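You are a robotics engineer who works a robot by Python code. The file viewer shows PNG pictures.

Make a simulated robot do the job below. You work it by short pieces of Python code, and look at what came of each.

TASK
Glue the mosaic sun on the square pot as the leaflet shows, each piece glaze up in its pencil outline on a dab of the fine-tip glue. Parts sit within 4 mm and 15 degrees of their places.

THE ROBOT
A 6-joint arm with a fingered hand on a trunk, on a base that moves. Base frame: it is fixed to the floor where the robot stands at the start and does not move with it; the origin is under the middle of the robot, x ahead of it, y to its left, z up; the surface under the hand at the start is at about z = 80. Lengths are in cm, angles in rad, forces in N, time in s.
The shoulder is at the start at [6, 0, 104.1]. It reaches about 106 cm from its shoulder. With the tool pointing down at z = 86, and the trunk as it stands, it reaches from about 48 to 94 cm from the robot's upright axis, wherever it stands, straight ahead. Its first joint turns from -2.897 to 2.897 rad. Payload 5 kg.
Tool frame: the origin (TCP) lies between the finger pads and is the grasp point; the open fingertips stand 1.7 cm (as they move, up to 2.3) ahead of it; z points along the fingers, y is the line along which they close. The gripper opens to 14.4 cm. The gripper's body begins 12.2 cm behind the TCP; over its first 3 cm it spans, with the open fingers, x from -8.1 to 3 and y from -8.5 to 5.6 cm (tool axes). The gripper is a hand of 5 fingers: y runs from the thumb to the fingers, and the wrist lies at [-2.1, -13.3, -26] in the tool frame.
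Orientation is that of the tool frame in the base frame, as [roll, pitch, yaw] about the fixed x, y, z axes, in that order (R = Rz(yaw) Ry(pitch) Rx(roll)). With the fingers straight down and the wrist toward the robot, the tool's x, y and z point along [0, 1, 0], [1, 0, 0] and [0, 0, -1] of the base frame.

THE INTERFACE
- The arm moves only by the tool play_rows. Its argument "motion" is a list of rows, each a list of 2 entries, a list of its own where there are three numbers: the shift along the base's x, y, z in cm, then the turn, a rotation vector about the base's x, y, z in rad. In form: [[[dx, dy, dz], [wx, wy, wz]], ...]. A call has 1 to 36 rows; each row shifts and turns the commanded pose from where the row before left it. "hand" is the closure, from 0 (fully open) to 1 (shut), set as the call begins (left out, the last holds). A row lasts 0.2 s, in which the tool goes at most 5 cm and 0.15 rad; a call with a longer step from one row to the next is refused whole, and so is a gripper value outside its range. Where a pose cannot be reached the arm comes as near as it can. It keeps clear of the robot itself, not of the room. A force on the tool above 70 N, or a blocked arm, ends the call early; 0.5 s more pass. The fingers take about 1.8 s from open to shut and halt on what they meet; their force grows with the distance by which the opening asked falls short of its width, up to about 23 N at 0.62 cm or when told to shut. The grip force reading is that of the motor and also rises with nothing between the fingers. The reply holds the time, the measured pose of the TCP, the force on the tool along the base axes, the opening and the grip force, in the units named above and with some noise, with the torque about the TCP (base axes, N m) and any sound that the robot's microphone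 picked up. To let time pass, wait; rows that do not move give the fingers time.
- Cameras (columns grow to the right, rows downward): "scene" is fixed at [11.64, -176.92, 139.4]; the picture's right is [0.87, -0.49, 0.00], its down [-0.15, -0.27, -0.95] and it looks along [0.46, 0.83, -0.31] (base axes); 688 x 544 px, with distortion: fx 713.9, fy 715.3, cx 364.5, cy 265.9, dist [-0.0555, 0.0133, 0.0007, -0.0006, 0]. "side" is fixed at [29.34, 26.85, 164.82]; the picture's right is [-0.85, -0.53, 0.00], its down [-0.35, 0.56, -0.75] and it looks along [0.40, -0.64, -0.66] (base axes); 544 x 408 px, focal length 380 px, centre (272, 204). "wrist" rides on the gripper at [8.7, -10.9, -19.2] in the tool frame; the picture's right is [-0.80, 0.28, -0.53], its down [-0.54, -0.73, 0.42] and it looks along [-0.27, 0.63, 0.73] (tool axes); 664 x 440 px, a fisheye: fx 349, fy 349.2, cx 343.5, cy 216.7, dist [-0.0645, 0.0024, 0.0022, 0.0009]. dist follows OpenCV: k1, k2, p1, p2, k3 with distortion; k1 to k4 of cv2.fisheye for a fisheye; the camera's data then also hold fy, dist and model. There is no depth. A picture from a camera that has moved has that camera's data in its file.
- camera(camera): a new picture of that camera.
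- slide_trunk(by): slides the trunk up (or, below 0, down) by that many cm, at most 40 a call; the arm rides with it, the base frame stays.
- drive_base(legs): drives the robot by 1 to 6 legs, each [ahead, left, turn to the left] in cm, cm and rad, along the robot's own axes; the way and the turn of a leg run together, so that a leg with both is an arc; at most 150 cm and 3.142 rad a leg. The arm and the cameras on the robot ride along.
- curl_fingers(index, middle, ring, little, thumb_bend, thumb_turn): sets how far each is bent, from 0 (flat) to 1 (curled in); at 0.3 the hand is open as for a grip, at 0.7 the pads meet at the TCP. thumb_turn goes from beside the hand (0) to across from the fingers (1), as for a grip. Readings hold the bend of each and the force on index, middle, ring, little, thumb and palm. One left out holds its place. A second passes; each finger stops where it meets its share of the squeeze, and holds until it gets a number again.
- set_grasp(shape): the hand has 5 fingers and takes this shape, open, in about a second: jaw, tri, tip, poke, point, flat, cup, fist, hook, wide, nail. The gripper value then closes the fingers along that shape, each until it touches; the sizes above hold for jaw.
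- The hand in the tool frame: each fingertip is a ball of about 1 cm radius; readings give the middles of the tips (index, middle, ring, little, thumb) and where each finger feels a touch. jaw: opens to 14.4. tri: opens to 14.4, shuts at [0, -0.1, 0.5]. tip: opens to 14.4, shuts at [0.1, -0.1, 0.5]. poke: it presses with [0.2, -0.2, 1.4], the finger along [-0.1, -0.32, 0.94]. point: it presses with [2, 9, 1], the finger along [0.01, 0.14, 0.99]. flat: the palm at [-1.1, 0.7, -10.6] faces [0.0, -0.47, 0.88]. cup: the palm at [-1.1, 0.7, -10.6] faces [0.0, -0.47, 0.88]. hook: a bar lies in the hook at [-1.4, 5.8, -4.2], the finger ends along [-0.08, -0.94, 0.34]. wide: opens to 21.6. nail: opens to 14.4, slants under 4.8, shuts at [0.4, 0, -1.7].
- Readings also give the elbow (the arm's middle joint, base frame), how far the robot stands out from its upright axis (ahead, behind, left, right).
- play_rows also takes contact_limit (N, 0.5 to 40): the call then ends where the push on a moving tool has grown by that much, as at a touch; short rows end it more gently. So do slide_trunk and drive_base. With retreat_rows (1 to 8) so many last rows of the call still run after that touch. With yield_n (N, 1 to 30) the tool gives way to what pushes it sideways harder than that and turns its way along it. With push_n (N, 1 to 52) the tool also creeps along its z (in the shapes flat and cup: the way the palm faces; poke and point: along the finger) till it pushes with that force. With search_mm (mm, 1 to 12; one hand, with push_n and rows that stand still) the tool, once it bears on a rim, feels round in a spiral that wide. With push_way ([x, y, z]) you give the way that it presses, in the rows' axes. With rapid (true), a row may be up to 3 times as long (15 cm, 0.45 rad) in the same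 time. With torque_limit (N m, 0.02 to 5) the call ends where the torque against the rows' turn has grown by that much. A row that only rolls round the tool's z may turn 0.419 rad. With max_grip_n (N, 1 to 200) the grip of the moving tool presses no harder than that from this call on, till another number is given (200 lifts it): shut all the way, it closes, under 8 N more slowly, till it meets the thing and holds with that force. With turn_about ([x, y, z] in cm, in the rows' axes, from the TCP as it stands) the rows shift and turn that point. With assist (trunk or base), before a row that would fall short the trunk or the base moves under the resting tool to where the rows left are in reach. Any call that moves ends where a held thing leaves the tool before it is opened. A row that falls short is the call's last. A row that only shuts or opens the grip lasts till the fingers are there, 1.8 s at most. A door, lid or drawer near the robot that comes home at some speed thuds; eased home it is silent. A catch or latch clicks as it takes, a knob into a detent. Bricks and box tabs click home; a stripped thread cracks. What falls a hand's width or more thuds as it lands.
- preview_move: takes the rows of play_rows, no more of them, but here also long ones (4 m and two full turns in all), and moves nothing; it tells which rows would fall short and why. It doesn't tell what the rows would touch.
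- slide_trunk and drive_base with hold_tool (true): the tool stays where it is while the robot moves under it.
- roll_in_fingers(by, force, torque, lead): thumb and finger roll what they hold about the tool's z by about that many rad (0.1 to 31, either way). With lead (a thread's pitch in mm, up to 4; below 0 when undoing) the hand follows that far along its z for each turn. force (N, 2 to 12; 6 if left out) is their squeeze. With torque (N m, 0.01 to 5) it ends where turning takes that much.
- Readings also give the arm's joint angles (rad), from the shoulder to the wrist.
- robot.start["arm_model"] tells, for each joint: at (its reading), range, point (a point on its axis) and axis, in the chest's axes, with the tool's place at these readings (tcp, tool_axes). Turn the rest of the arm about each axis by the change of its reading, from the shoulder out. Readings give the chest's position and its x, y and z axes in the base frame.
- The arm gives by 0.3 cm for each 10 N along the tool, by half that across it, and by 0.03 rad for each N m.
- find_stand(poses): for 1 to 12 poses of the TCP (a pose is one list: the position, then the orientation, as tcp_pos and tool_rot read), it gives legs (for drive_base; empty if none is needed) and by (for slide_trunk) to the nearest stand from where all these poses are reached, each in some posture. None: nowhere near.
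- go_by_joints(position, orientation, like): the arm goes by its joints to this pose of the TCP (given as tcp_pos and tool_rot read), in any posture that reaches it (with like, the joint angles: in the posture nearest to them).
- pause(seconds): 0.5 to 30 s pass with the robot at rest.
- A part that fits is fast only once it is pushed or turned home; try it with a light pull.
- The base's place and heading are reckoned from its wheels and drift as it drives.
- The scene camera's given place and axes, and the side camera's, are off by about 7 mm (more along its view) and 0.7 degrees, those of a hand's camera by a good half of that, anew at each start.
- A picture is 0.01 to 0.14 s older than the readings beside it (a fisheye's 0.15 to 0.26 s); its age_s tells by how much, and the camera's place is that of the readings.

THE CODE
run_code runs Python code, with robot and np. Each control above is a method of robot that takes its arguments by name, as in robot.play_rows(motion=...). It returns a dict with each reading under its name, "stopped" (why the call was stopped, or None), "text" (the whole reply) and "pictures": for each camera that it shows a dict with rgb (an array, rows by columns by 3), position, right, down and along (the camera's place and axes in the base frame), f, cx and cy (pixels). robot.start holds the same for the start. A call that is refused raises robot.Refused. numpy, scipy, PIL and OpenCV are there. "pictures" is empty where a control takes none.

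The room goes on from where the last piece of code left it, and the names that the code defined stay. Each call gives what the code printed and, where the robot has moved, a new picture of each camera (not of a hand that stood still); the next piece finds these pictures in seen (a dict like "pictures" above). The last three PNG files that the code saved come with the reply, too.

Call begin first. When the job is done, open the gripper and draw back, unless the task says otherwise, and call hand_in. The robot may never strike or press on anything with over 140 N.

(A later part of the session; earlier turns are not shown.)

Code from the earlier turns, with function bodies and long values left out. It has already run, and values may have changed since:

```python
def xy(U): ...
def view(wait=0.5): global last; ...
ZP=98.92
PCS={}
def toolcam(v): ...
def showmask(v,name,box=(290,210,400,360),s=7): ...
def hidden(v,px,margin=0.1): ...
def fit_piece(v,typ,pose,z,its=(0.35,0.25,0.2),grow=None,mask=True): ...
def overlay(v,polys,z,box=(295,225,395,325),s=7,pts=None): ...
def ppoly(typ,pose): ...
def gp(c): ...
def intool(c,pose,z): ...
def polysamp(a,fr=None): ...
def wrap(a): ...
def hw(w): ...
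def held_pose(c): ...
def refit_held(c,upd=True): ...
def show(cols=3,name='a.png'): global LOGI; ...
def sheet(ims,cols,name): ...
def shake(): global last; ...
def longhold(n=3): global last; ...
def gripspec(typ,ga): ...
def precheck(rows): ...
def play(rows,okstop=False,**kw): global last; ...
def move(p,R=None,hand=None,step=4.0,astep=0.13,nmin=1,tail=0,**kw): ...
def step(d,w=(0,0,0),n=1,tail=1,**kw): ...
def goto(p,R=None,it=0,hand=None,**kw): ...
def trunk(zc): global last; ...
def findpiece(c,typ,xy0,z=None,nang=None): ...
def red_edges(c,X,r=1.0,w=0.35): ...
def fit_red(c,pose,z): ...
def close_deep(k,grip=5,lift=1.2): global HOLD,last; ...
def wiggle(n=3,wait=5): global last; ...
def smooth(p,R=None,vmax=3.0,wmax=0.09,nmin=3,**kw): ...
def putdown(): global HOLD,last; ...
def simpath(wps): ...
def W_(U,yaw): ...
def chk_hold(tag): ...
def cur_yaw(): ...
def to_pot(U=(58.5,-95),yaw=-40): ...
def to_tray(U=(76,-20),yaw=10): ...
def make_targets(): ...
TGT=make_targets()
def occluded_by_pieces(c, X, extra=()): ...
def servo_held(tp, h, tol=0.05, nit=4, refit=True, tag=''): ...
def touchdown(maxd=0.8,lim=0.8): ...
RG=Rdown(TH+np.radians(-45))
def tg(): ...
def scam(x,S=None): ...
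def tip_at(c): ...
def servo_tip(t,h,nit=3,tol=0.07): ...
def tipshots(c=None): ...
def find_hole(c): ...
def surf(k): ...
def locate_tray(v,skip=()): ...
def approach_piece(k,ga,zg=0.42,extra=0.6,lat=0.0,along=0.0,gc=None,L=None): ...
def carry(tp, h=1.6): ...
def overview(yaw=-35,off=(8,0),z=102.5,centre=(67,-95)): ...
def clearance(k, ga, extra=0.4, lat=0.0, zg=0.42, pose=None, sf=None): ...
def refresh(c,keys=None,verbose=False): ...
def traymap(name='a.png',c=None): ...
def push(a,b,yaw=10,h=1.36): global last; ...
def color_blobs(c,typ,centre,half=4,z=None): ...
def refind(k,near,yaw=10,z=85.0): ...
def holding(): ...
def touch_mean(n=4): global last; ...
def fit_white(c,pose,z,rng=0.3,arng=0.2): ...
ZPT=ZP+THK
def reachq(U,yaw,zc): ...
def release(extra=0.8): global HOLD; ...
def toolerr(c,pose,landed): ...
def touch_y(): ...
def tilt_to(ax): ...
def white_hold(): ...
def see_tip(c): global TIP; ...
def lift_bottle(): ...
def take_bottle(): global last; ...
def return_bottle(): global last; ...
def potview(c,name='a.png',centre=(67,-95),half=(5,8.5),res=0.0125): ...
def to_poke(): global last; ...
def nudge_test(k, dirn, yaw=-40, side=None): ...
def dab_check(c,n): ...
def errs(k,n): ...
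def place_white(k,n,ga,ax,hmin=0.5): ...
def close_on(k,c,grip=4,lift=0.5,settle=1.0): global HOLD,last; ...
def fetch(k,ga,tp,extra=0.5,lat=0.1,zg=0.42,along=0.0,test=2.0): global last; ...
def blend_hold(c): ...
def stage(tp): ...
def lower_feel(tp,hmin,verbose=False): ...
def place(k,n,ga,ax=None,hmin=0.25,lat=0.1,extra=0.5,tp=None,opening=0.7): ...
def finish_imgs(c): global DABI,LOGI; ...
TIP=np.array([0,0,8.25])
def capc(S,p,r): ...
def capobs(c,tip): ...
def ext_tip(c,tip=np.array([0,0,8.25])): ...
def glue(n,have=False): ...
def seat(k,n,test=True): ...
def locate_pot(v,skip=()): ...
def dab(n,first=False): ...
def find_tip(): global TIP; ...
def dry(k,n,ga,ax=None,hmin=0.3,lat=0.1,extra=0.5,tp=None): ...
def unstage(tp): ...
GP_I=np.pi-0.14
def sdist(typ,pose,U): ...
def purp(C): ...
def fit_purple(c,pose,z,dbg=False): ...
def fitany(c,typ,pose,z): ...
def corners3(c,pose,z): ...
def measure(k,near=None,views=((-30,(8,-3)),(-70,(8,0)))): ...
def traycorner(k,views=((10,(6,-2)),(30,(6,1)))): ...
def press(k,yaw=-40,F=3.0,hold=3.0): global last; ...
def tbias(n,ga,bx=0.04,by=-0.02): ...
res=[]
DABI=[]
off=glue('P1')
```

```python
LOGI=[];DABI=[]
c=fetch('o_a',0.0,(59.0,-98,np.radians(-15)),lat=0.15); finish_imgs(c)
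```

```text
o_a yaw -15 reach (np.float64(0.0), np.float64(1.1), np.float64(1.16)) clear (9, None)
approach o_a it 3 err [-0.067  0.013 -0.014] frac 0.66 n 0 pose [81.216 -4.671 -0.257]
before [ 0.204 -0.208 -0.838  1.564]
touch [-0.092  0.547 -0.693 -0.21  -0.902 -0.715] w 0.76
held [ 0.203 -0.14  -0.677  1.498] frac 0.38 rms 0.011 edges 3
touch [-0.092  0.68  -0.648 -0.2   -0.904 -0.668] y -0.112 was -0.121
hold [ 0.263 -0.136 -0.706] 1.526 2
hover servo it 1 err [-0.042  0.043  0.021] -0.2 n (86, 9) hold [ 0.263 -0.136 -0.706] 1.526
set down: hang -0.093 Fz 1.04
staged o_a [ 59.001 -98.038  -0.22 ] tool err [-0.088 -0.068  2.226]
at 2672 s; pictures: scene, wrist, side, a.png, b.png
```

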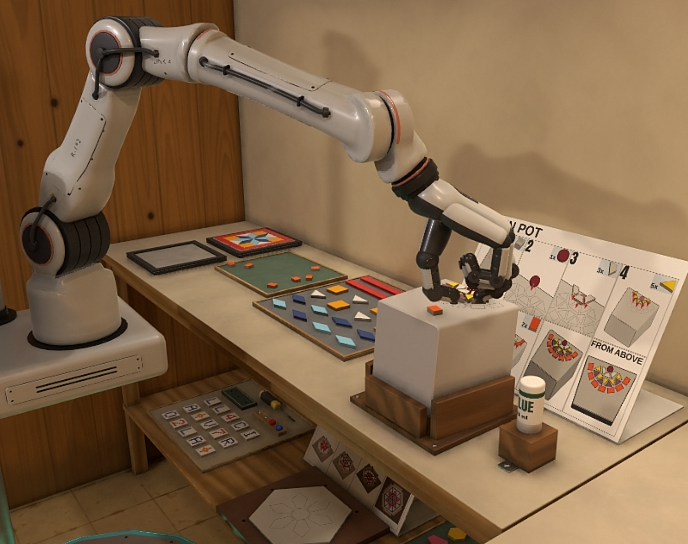

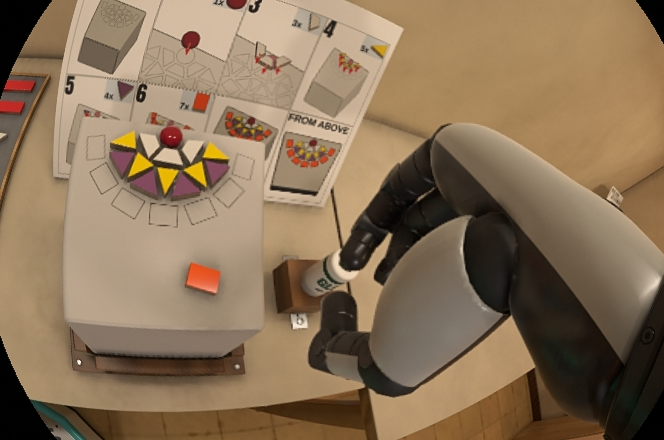

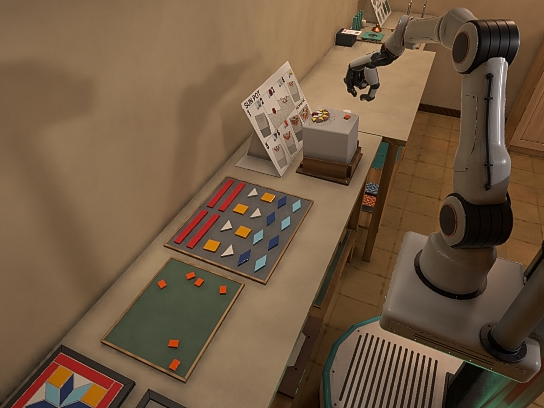

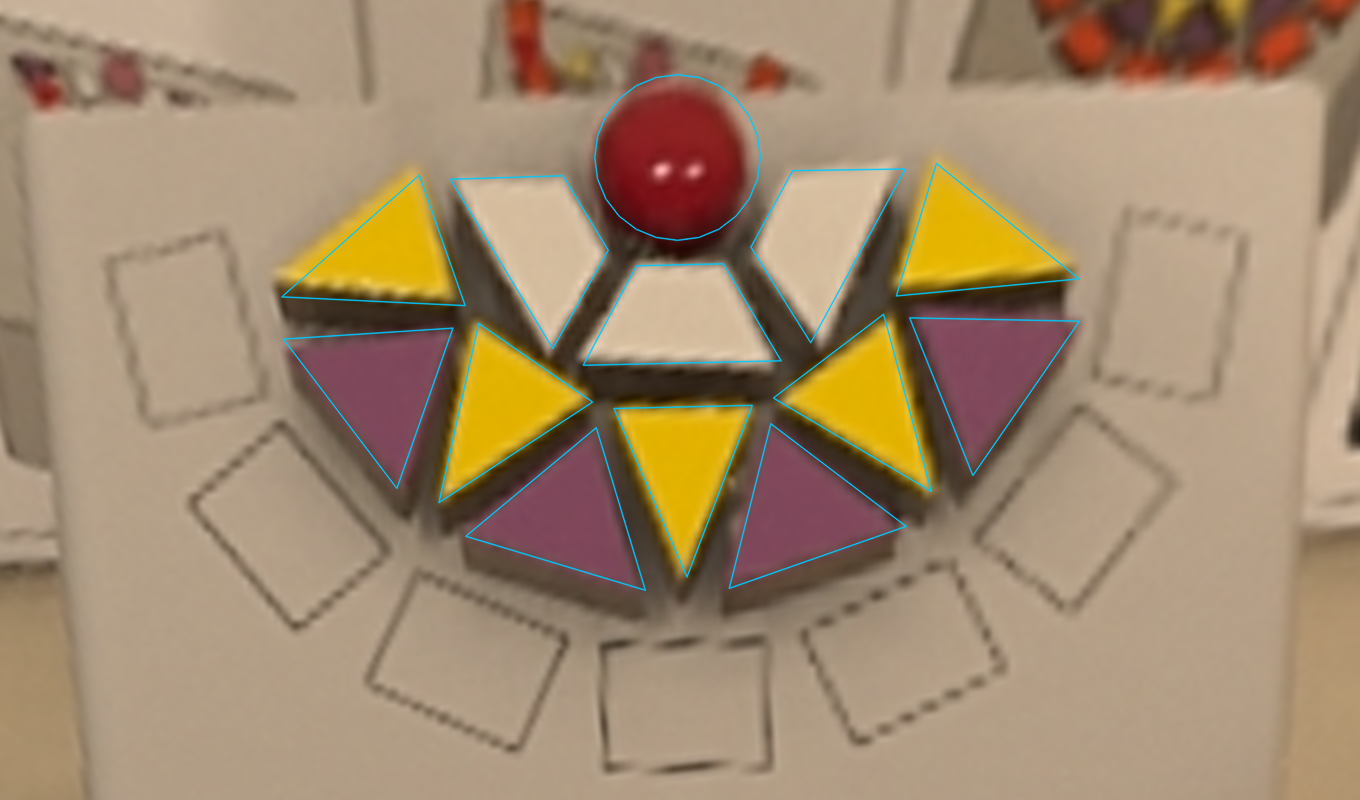

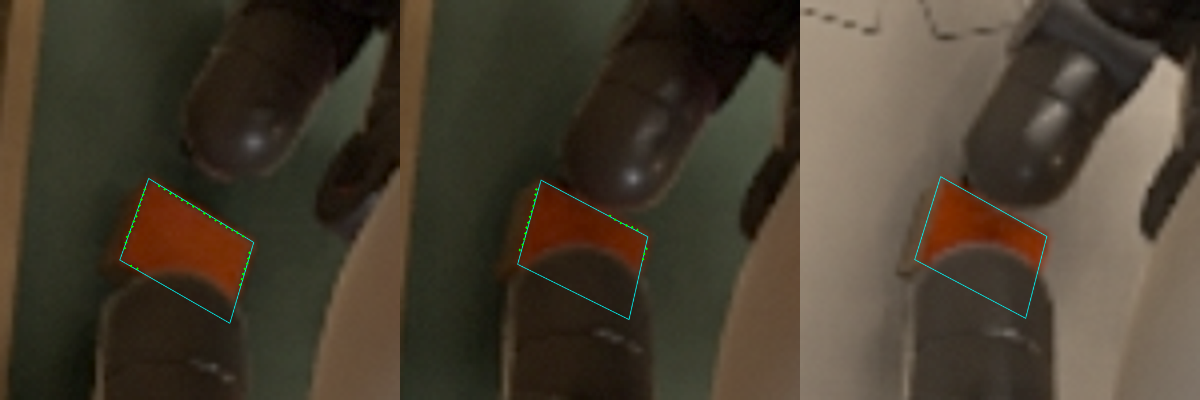

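```python
def otp(n,inward=True,bx=0.0,by=-0.04):
    t=TGT[n].copy(); t[2]=wrap(t[2]+np.pi) if inward else t[2]; ps=t[2]
    return t-np.r_[bx*np.array([-np.sin(ps),np.cos(ps)])+by*np.array([np.cos(ps),np.sin(ps)]),0]
def errs(k,n):
    p=PCS[k]['pose']; t=TGT[n]; a=wrap(p[2]-t[2])
    if PCS[k]['t']=='O': a=wrap(2*a)/2
    return np.r_[(p[:2]-t[:2])*10,np.degrees(a)].round(1)
off=glue('O4')
if off is not None:
    c=place('o_a','O4',0.0,hmin=0.27,lat=0.4,tp=otp('O4')); finish_imgs(c)
else: sheet(DABI,2,'b.png')
```

```text
ext tip [-0.035 -0.012  8.206] (109, 17)
tip [-0.094 -0.072  8.25 ] 0.74
dab O4 err [ 0.061  0.025 -0.042] tip height at stop -0.16 stopped True t 2697.5
dab seen O4 off [-0.094  0.098] area 0.36 contrast 1.26
bottle seat dz 0.02 hole err [ 0.076 -0.072]
approach o_a it 1 err [0.021 0.059 0.051] frac 0.7 n (71, 9) pose [ 59.04  -98.006  -0.246]
before [ 0.011 -0.134 -0.902  1.597]
touch [-0.085  0.722 -0.667 -0.312 -0.943 -0.695] w 0.78
held [-0.12  -0.057 -0.677  1.536] frac 0.39 rms 0.017 edges 3
touch [-0.186  0.712 -0.71  -0.318 -0.89  -0.672] y -0.089 was -0.067
hold [-0.111 -0.098 -0.733] 1.509 2
hover servo it 1 err [-0.031  0.002 -0.002] -0.0 n (52, 4) hold [-0.111 -0.098 -0.733] 1.509
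lower [(0.77, -0.01, 0.01), (0.55, -0.11, 0.05), (0.4, 0.41, 0.02), (0.3, 0.85, 0.02), (0.36, -0.26, 0.09), (0.41, -0.02, 0.07), (0.4, 0.43, 0.06)] n (50, 4)
released 42
poor fit (np.float64(0.6428571428571429), np.float64(0.007909387297791707))
O4 ERR mm,deg [ 0.8 -0.4  0.1] tool [0. 0. 0.]
at 2742 s; pictures: scene, wrist, side, a.png, b.png
```

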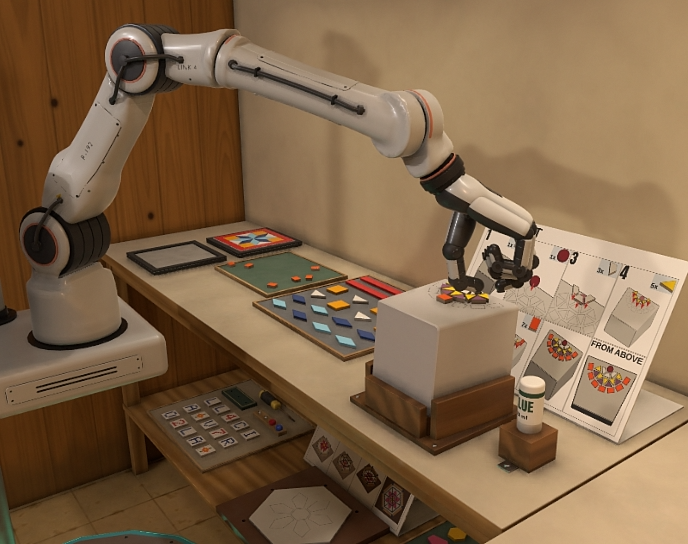

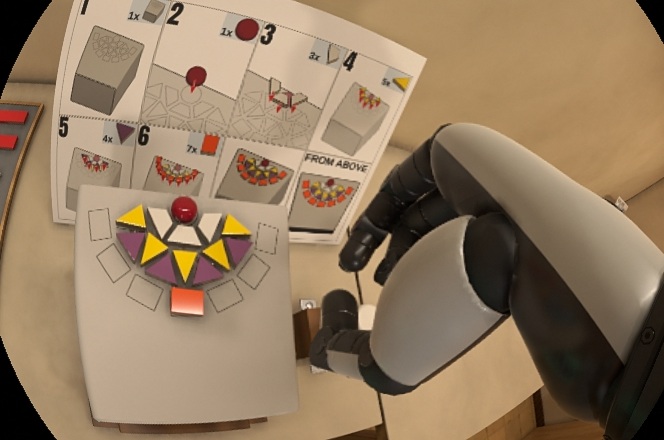

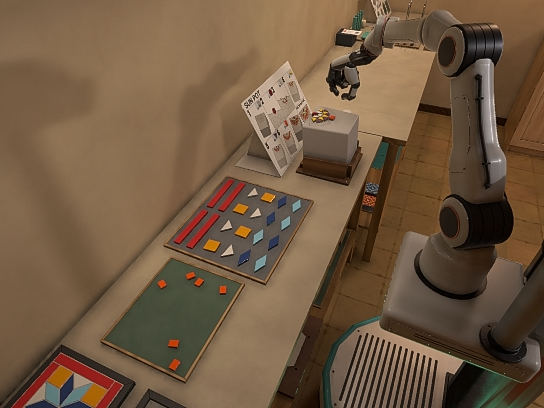

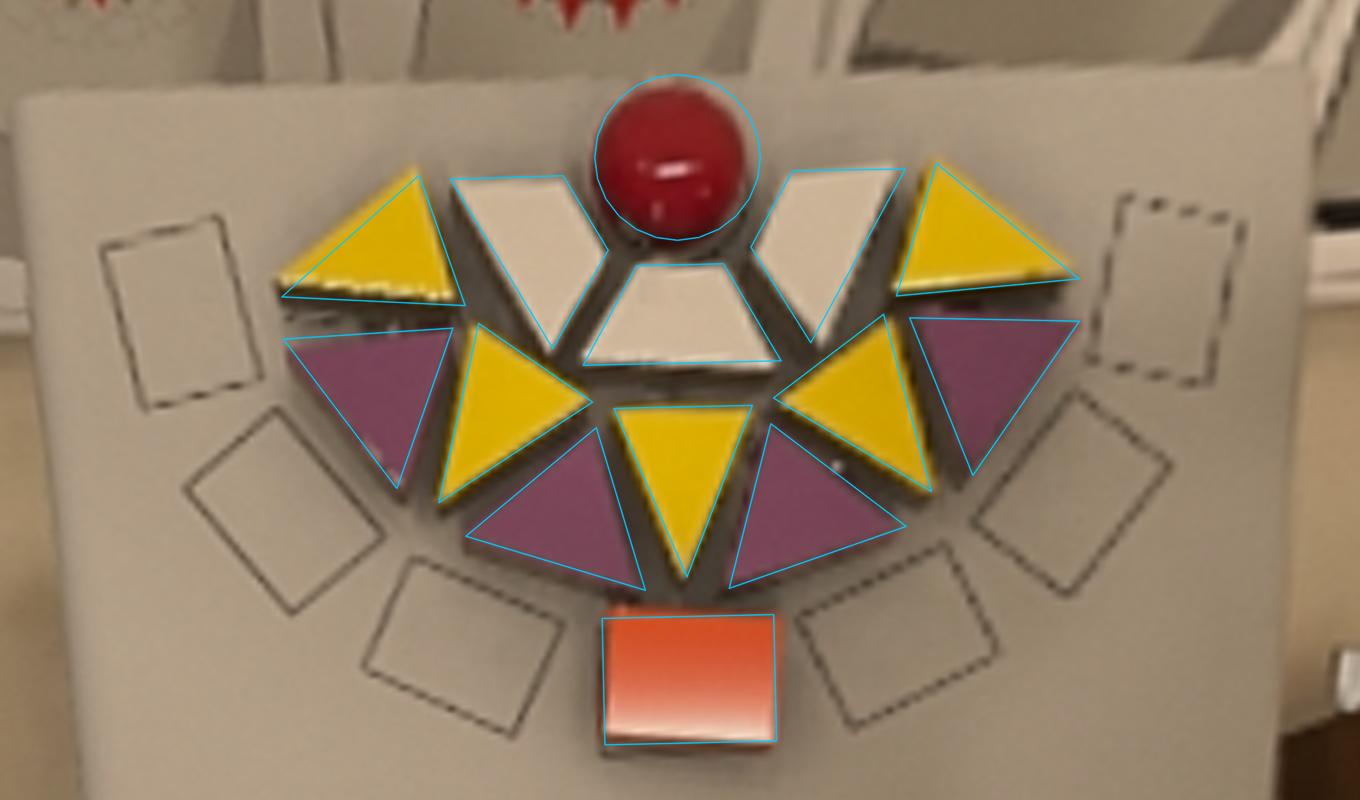

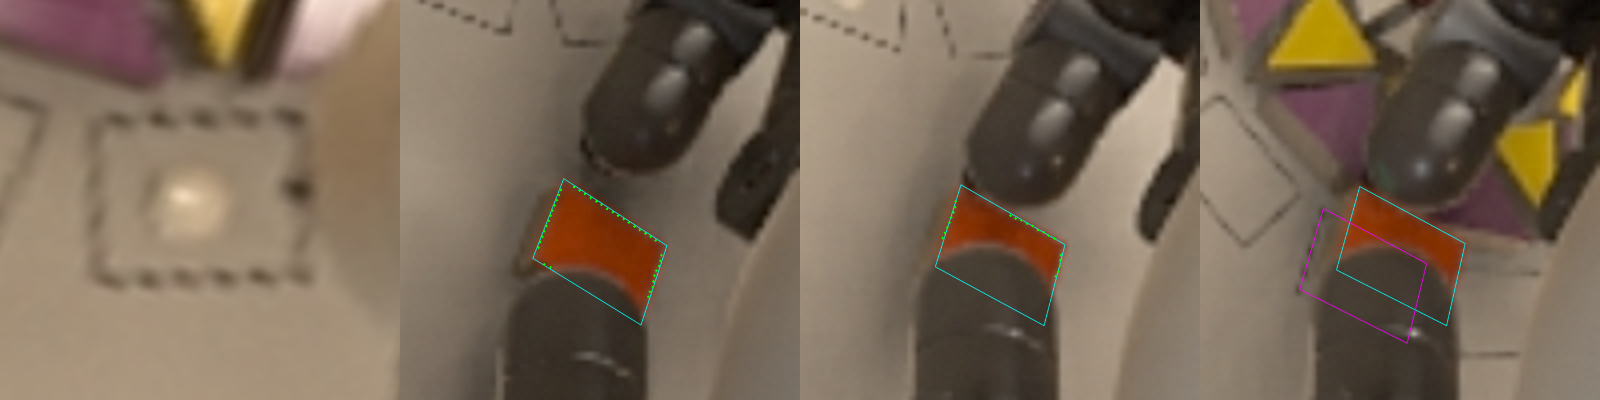

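```python
seat('o_a','O4')
c,ps=measure('o_a',views=((-30,(7,0)),(-50,(8,-1)))); print(ps,errs('o_a','O4'))
c=fetch('o_c',np.pi,(59.0,-98,np.radians(180-24)),lat=0.35); finish_imgs(c)
```

```text
press o_a height 0.86 force [0.1, 2.3, 2.6] 3.0 at [ 0.144 -0.273  0.959] t 2752.8
nudge o_a steps 3 force 1.9 at [-0.706 -0.087  0.778]
[[ 63.56  -95.145  -0.051]
 [ 63.55  -95.156  -0.045]] [ 0.5 -0.3 -4. ]
o_c yaw -1 reach (np.float64(0.0), np.float64(1.6), np.float64(0.89)) clear (9, None)
approach o_c it 3 err [-0.026  0.062  0.047] frac 0.66 n 0 pose [68.834 -3.773  3.125]
before [ 0.064 -0.158 -0.897 -1.569]
touch [-0.098  0.71  -0.697 -0.177 -0.875 -0.675] w 0.81
held [ 0.059 -0.045 -0.675 -1.616] frac 0.38 rms 0.011 edges 3
touch [-0.082  0.8   -0.724 -0.166 -0.896 -0.598] y -0.048 was -0.026
hold [ 0.124 -0.057 -0.732] -1.602 2
hover servo it 1 err [-0.016  0.033 -0.035] 0.2 n (89, 9) hold [ 0.124 -0.057 -0.732] -1.602
set down: hang -0.026 Fz 0.32
staged o_c [ 58.996 -98.019   2.73 ] tool err [-0.009 -0.051  0.566]
at 2816 s; pictures: scene, wrist, side, a.png, b.png
```

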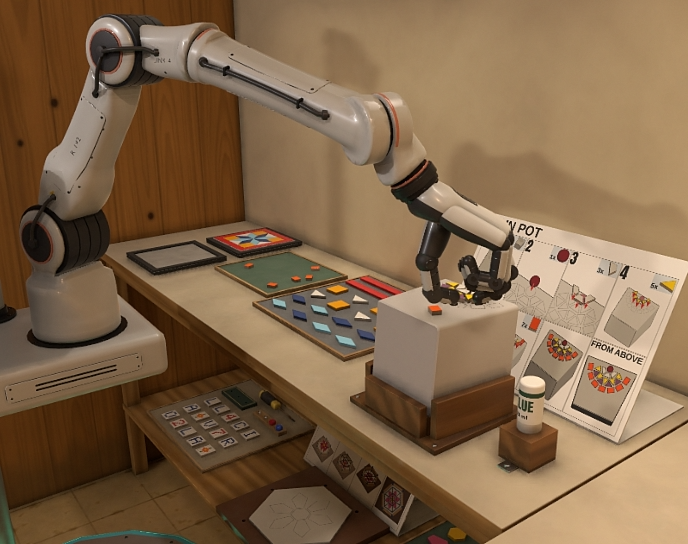

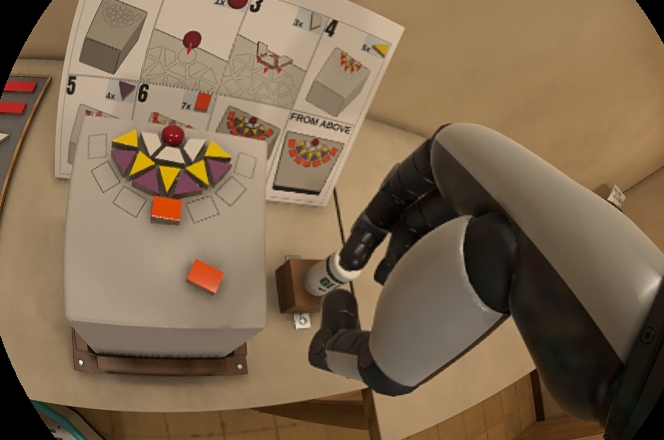

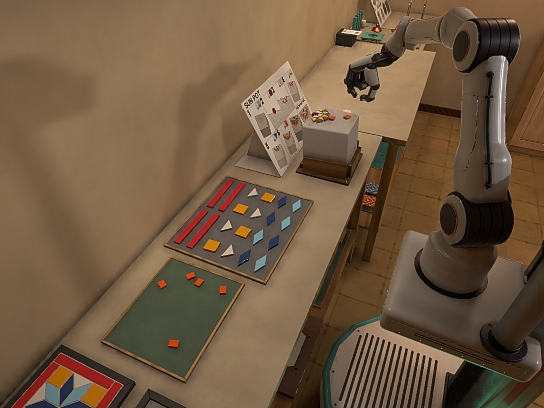

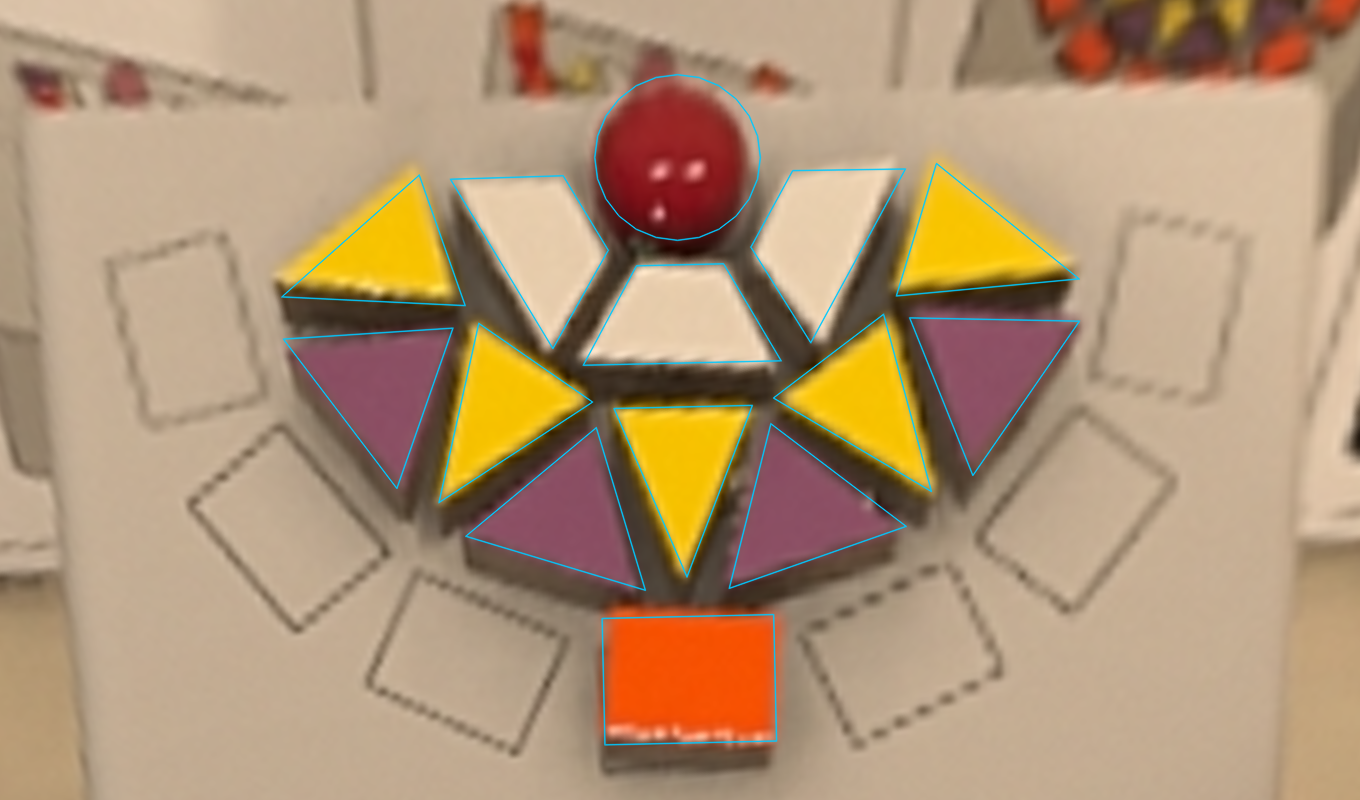

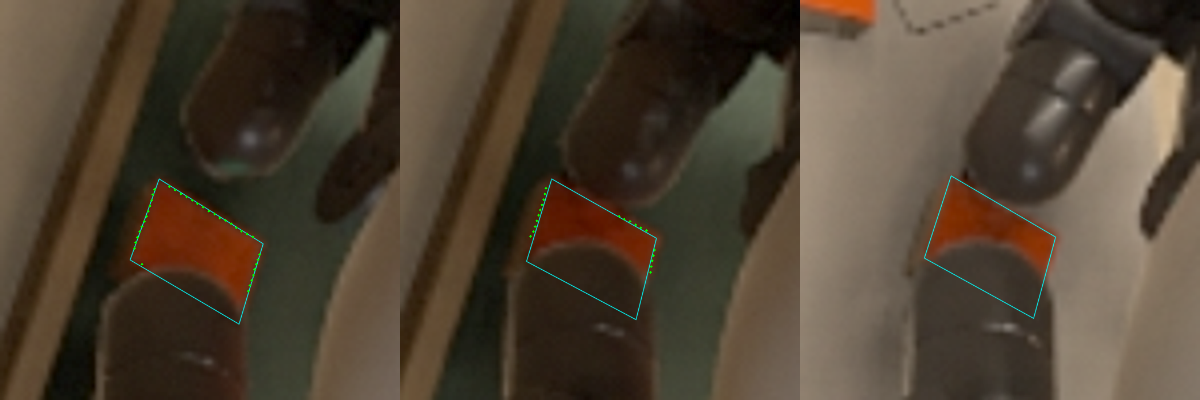

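```python
def do_orange(k,n,inward=True,ax=None,hmin=0.3):
    p=PCS[k]['pose']; p[2]=wrap(2*(p[2]+0.9))/2-0.9
    off=glue(n)
    if off is None: sheet(DABI,2,'b.png'); raise RuntimeError('no dab')
    c=place(k,n,0.0,ax=ax,hmin=hmin,lat=0.38,tp=otp(n,inward,0.0,-0.01)); finish_imgs(c)
    e=errs(k,n)
    if np.hypot(*e[:2])>2.2 or abs(e[2])>9: raise RuntimeError('look first')
    seat(k,n); c,ps=measure(k,views=((-30,(7,0)),)); print(n,'final',errs(k,n)); potview(c)
do_orange('o_c','O3')
```

```text
ext tip [-0.     0.057  8.234] (100, 19)
tip [ 0.008 -0.015  8.25 ] 0.63
dab O3 err [ 0.049 -0.033  0.026] tip height at stop -0.05 stopped True t 2841.2
dab seen O3 off [-0.042  0.052] area 0.39 contrast 1.31
bottle seat dz 0.14 hole err [-0.076 -0.084]
approach o_c it 2 err [-0.055 -0.02   0.035] frac 0.68 n (82, 9) pose [ 59.041 -98.053  -0.43 ]
before [-0.066 -0.187 -0.887  1.572]
touch [-0.122  0.68  -0.81  -0.185 -0.913 -0.705] w 0.95
held [-0.133 -0.015 -0.674  1.542] frac 0.39 rms 0.013 edges 3
touch [-0.118  0.72  -0.788 -0.222 -0.874 -0.656] y -0.077 was -0.026
hold [-0.102 -0.071 -0.757] 1.526 2
hover servo it 1 err [ 0.023  0.089 -0.092] 0.0 n (33, 3) hold [-0.102 -0.071 -0.757] 1.526
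lower [(0.85, -0.23, 0.1), (0.67, -0.48, 0.09), (0.44, 0.11, 0.06), (0.38, -0.24, 0.05), (0.34, -0.25, 0.06)] n (29, 4)
released 43
poor fit (np.float64(0.6964285714285714), np.float64(0.007760746850034952))
O3 ERR mm,deg [-0.5 -0.  -0.1] tool [0. 0. 0.]
press o_c height 0.83 force [2.3, 2.8] 2.7 at [-0.051 -0.154  0.778] t 2898.8
nudge o_c steps 5 force 2.5 at [-0.559  0.545  0.857]
O3 final [-1.1  0.5 -3.6]
at 2909 s; pictures: scene, wrist, side, b.png, a.png
```

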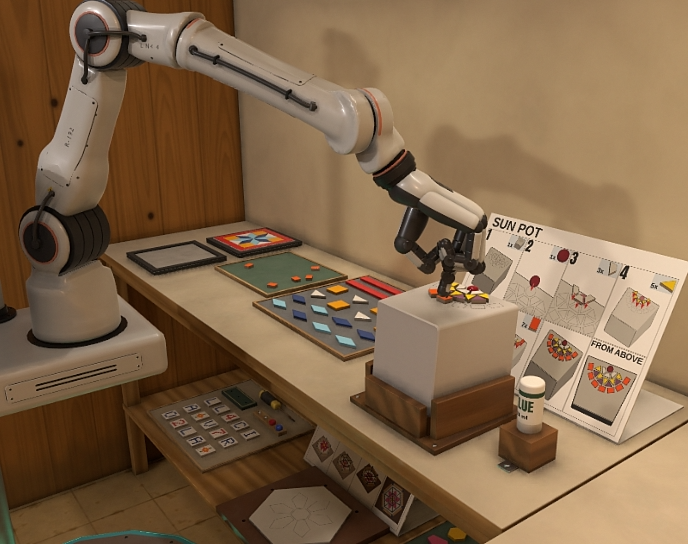

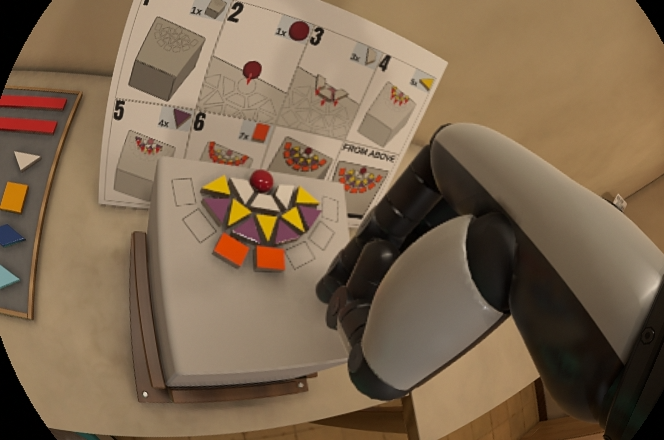

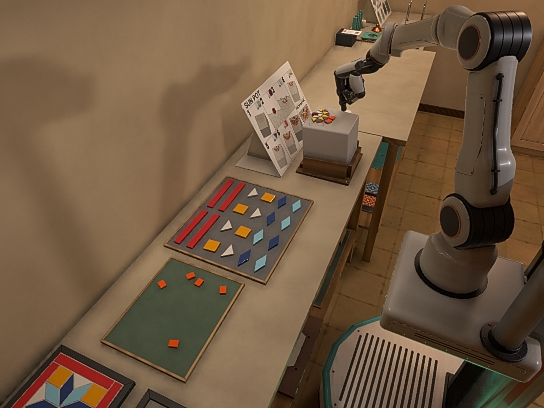

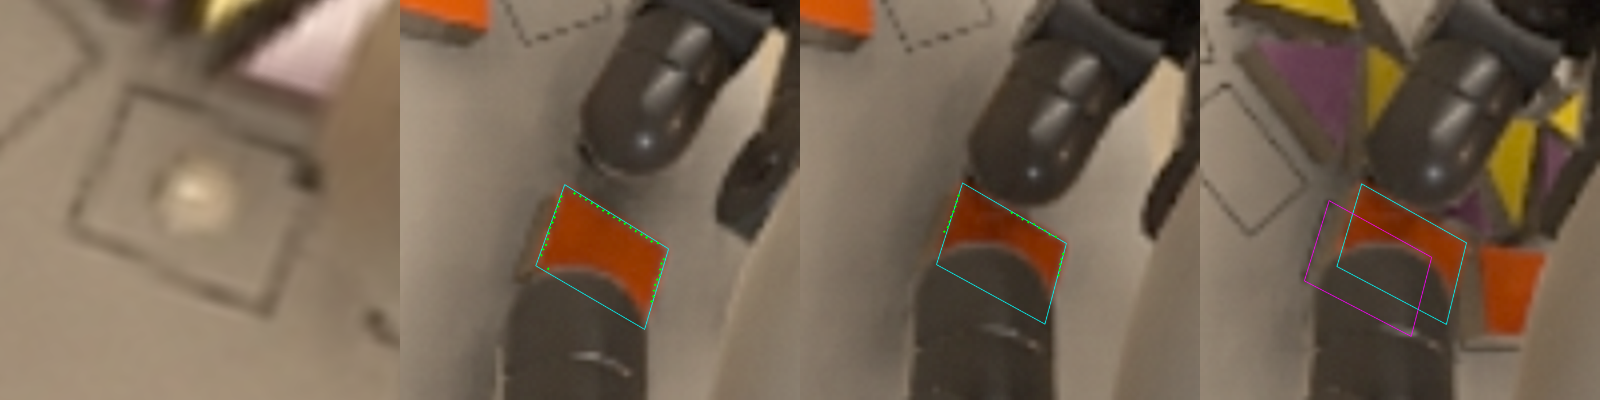

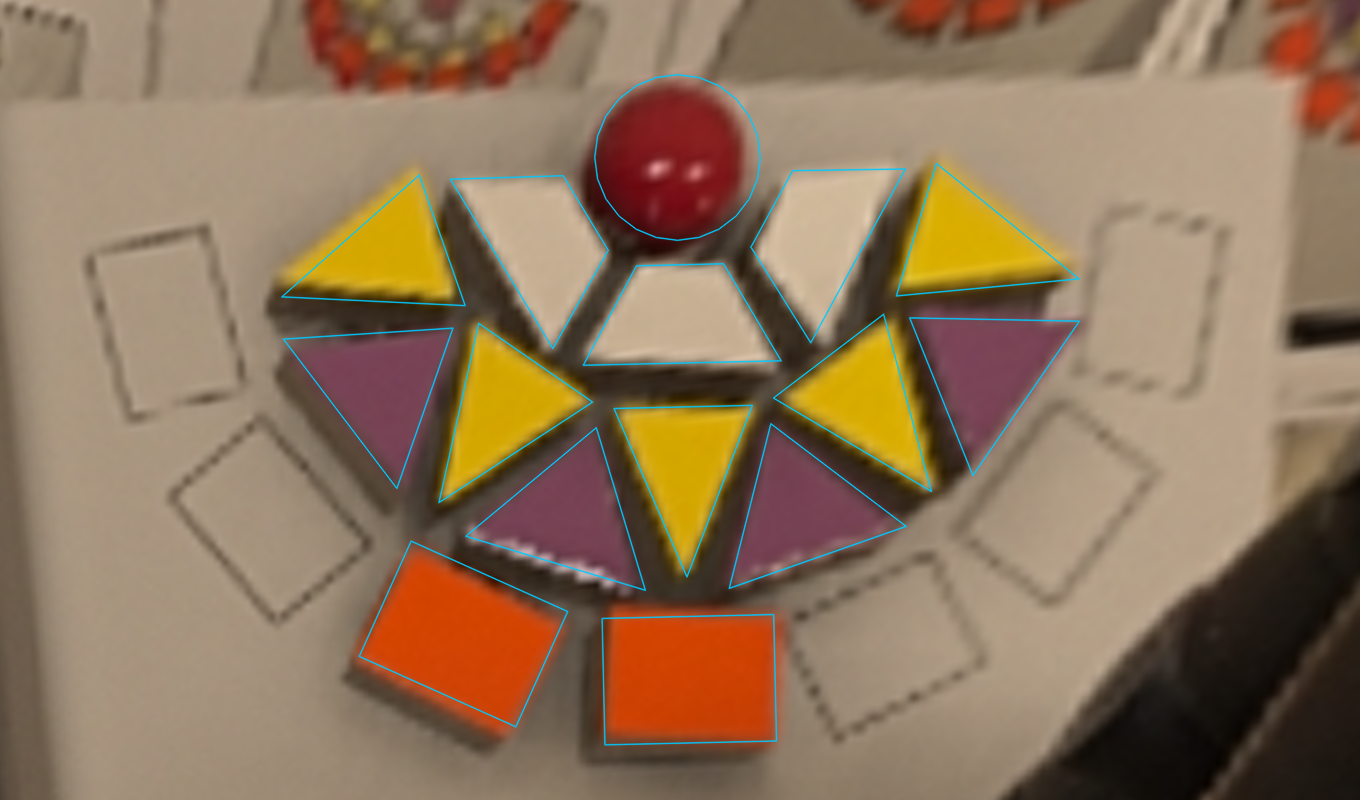

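```python
def do_orange(k,n,inward=True,ax=None,hmin=0.3,da=0.05):
    p=PCS[k]['pose']; p[2]=wrap(2*(p[2]+0.9))/2-0.9
    off=glue(n)
    if off is None: sheet(DABI,2,'b.png'); raise RuntimeError('no dab')
    c=place(k,n,0.0,ax=ax,hmin=hmin,lat=0.33,tp=otp(n,inward,0.0,-0.03)+[0,0,da]); finish_imgs(c)
    c,ps=measure(k,views=((-30,(7,0)),)); e=errs(k,n); print(e)
    if np.hypot(*e[:2])>2.2 or abs(e[2])>9: potview(c); raise RuntimeError('look first')
    seat(k,n); c,ps=measure(k,views=((-30,(7,0)),)); print(n,'final',errs(k,n)); potview(c)
c=fetch('o_g',np.pi,(59.0,-98.5,np.radians(180-40)),lat=0.33); LOGI=[]
do_orange('o_g','O2')
```

```text
o_g yaw 28 reach (np.float64(0.01), np.float64(2.09), np.float64(0.32)) clear (9, None)
approach o_g it 4 err [0.06  0.055 0.005] frac 0.71 n 1 pose [ 69.405 -26.085  -2.647]
before [ 0.031 -0.057 -0.851 -1.576]
touch [-0.07   0.67  -0.77  -0.077 -0.885 -0.69 ] w 0.85
held [ 0.015  0.007 -0.677 -1.534] frac 0.39 rms 0.016 edges 3
touch [-0.198  0.8   -0.688 -0.214 -0.79  -0.684] y 0.005 was 0.026
hold [ 0.046 -0.004 -0.731] -1.593 2
hover servo it 1 err [-0.038 -0.018 -0.054] -0.1 n (73, 10) hold [ 0.046 -0.004 -0.731] -1.593
set down: hang -0.043 Fz 0.24
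staged o_g [ 58.948 -98.394   2.476] tool err [ 0.002 -0.109  1.687]
ext tip [-0.019  0.042  8.399] (128, 18)
tip not seen 0.82
dab O2 err [-0.009  0.018 -0.022] tip height at stop -0.27 stopped True t 2985.4
dab seen O2 off [0.147 0.061] area 0.34 contrast 1.21
bottle seat dz -0.07 hole err [ 0.053 -0.007]
approach o_g it 1 err [-0.083 -0.013 -0.027] frac 0.66 n (73, 11) pose [ 58.964 -98.419  -0.669]
before [-0.035 -0.206 -0.824  1.572]
touch [-0.087  0.702 -0.675 -0.217 -0.94  -0.72 ] w 0.83
held [-0.03  -0.042 -0.674  1.542] frac 0.38 rms 0.02 edges 3
touch [-0.202  0.722 -0.688 -0.184 -0.878 -0.756] y -0.078 was -0.095
hold [ 0.029 -0.106 -0.702] 1.542 2
hover servo it 1 err [-0.057  0.061  0.153] 0.1 n (16, 3) hold [ 0.029 -0.106 -0.702] 1.542
lower [(0.61, -0.02, 0.08), (0.41, 0.01, 0.07), (0.43, 0.06, 0.18), (0.36, -0.05, 0.08), (0.33, -0.01, 0.06)] n (16, 1)
released 42
O2 ERR mm,deg [-1.1  0.8  0.2] tool [-0.057 -0.116 -2.45 ]
[-0.9  0.7  1.5]
press o_g height 0.84 force [1.4, 2.6] 1.2 at [ 0.307 -0.007  0.797] t 3041.1
nudge o_g steps 8 force 2.1 at [-0.133  0.973  0.762]
O2 final [-0.8  0.6  0.6]
at 3053 s; pictures: scene, wrist, side, b.png, a.png
```

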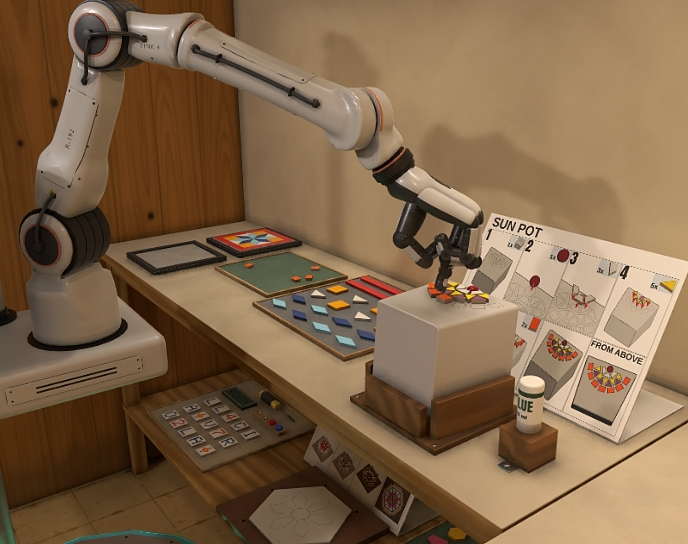

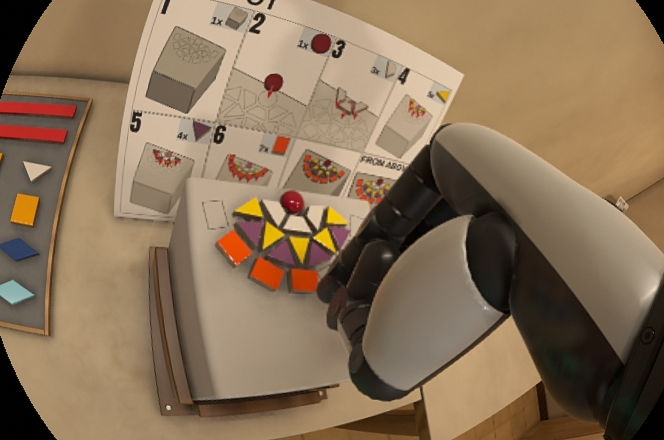

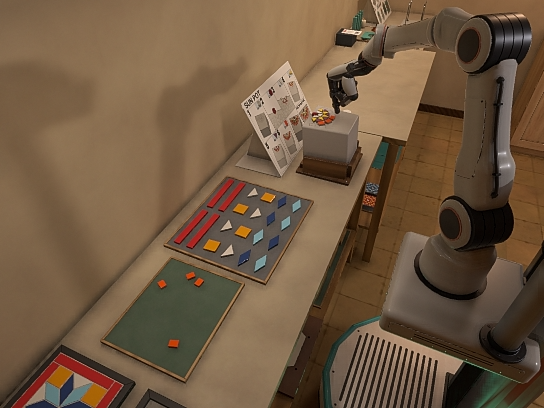

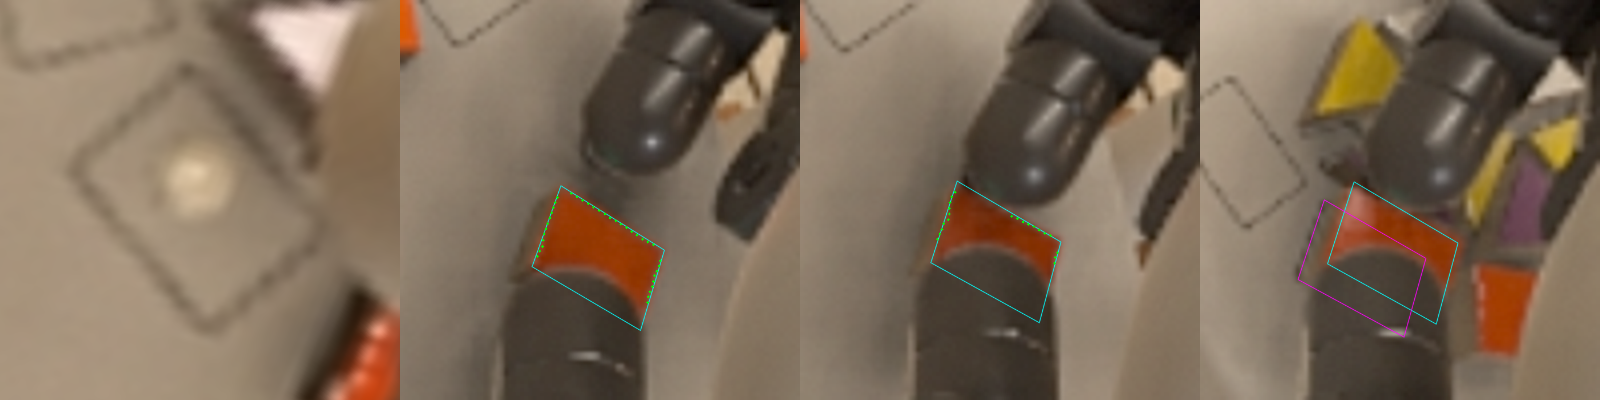

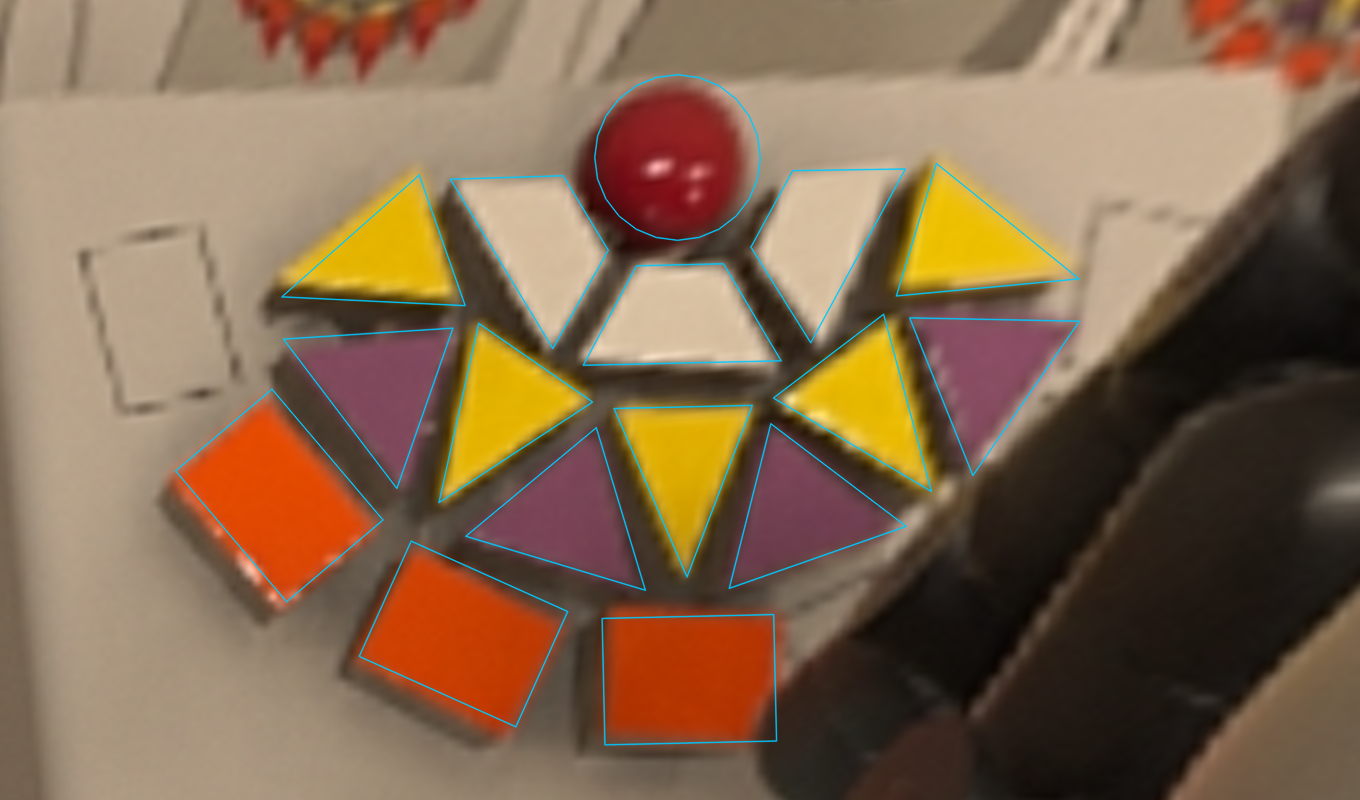

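```python
ST=xy([60.3,-93.5,ZP+3.5])-RG@np.array([0,0,8.25])
def find_tip():
    global TIP
    smooth(ST,RG,vmax=4.8)
    c=locate_pot(view(0.8)); te,dz,ar=ext_tip(c); te=te+[0.02,-0.015,1.2*dz]; print('ext tip',te,ar)
    if np.linalg.norm(te[:2])>0.9 or abs(dz)>0.35: raise RuntimeError('odd tip')
    TIP=te.copy(); 
    if see_tip(c):
        d=te[2]-8.25; tw=TIP+np.array([-0.32*d,0.4*d,d]); TIP=(tw+te)/2 if np.linalg.norm(tw-te)<0.3 else te
    else: TIP=te
c=fetch('o_d',0.0,(58.7,-98.5,np.radians(-55)),lat=0.33); LOGI=[]
do_orange('o_d','O1')
```

```text
o_d yaw 62 reach (np.float64(0.0), np.float64(1.27), np.float64(0.97)) clear (9, None)
approach o_d it 2 err [-0.023 -0.057 -0.01 ] frac 0.68 n 3 pose [ 85.105 -20.783   1.08 ]
before [ 0.02  -0.199 -0.842  1.563]
touch [-0.12   0.705 -0.698 -0.22  -0.882 -0.69 ] w 0.82
held [-0.022  0.007 -0.672  1.529] frac 0.41 rms 0.033 edges 3
touch [-0.124  0.68  -0.708 -0.21  -0.914 -0.696] y -0.117 was -0.086
hold [ 0.01  -0.121 -0.744] 1.443 2
hover servo it 1 err [-0.049  0.049  0.048] -0.0 n (55, 11) hold [ 0.01  -0.121 -0.744] 1.443
set down: hang -0.037 Fz 0.49
staged o_d [ 58.773 -98.5    -1.055] tool err [ 0.04   0.006 -5.465]
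ext tip [0.122 0.267 8.157] (113, 17)
tip not seen 0.89
dab O1 err [-0.067 -0.011  0.006] tip height at stop 0.04 stopped True t 3127.6
dab seen O1 off [-0.024 -0.139] area 0.31 contrast 1.23
bottle seat dz 0.07 hole err [-0.035 -0.03 ]
approach o_d it 1 err [ 0.011  0.091 -0.042] frac 0.66 n (52, 11) pose [ 58.783 -98.522  -1.071]
before [ 0.081 -0.211 -0.808  1.578]
touch [-0.203  0.698 -0.7   -0.258 -0.91  -0.705] w 0.84
held [-0.002 -0.067 -0.674  1.537] frac 0.36 rms 0.012 edges 3
touch [-0.19   0.702 -0.74  -0.214 -0.906 -0.592] y -0.102 was -0.139
hold [ 0.048 -0.14  -0.685] 1.536 2
hover servo it 1 err [-0.136 -0.106 -0.099] -0.1 n (0, 1) hold [ 0.048 -0.14  -0.685] 1.536
lower [(0.86, -0.04, 0.16), (0.78, 0.04, 0.16), (0.56, -0.21, 0.1), (0.38, -0.16, 0.1), (0.33, -0.09, 0.04)] n (0, 2)
released 41
O1 ERR mm,deg [-1.2 -1.7  2.2] tool [-0.183  0.134 -0.743]
[-1.3 -1.5  1.2]
press o_d height 0.87 force [1.4, 2.4, 4.0] 2.4 at [ 0.204 -0.187  0.91 ] t 3185.5
nudge o_d steps 5 force 1.6 at [-0.749  0.66   0.659]
O1 final [-1.4 -1.5  1.1]
at 3195 s; pictures: scene, wrist, side, b.png, a.png
```

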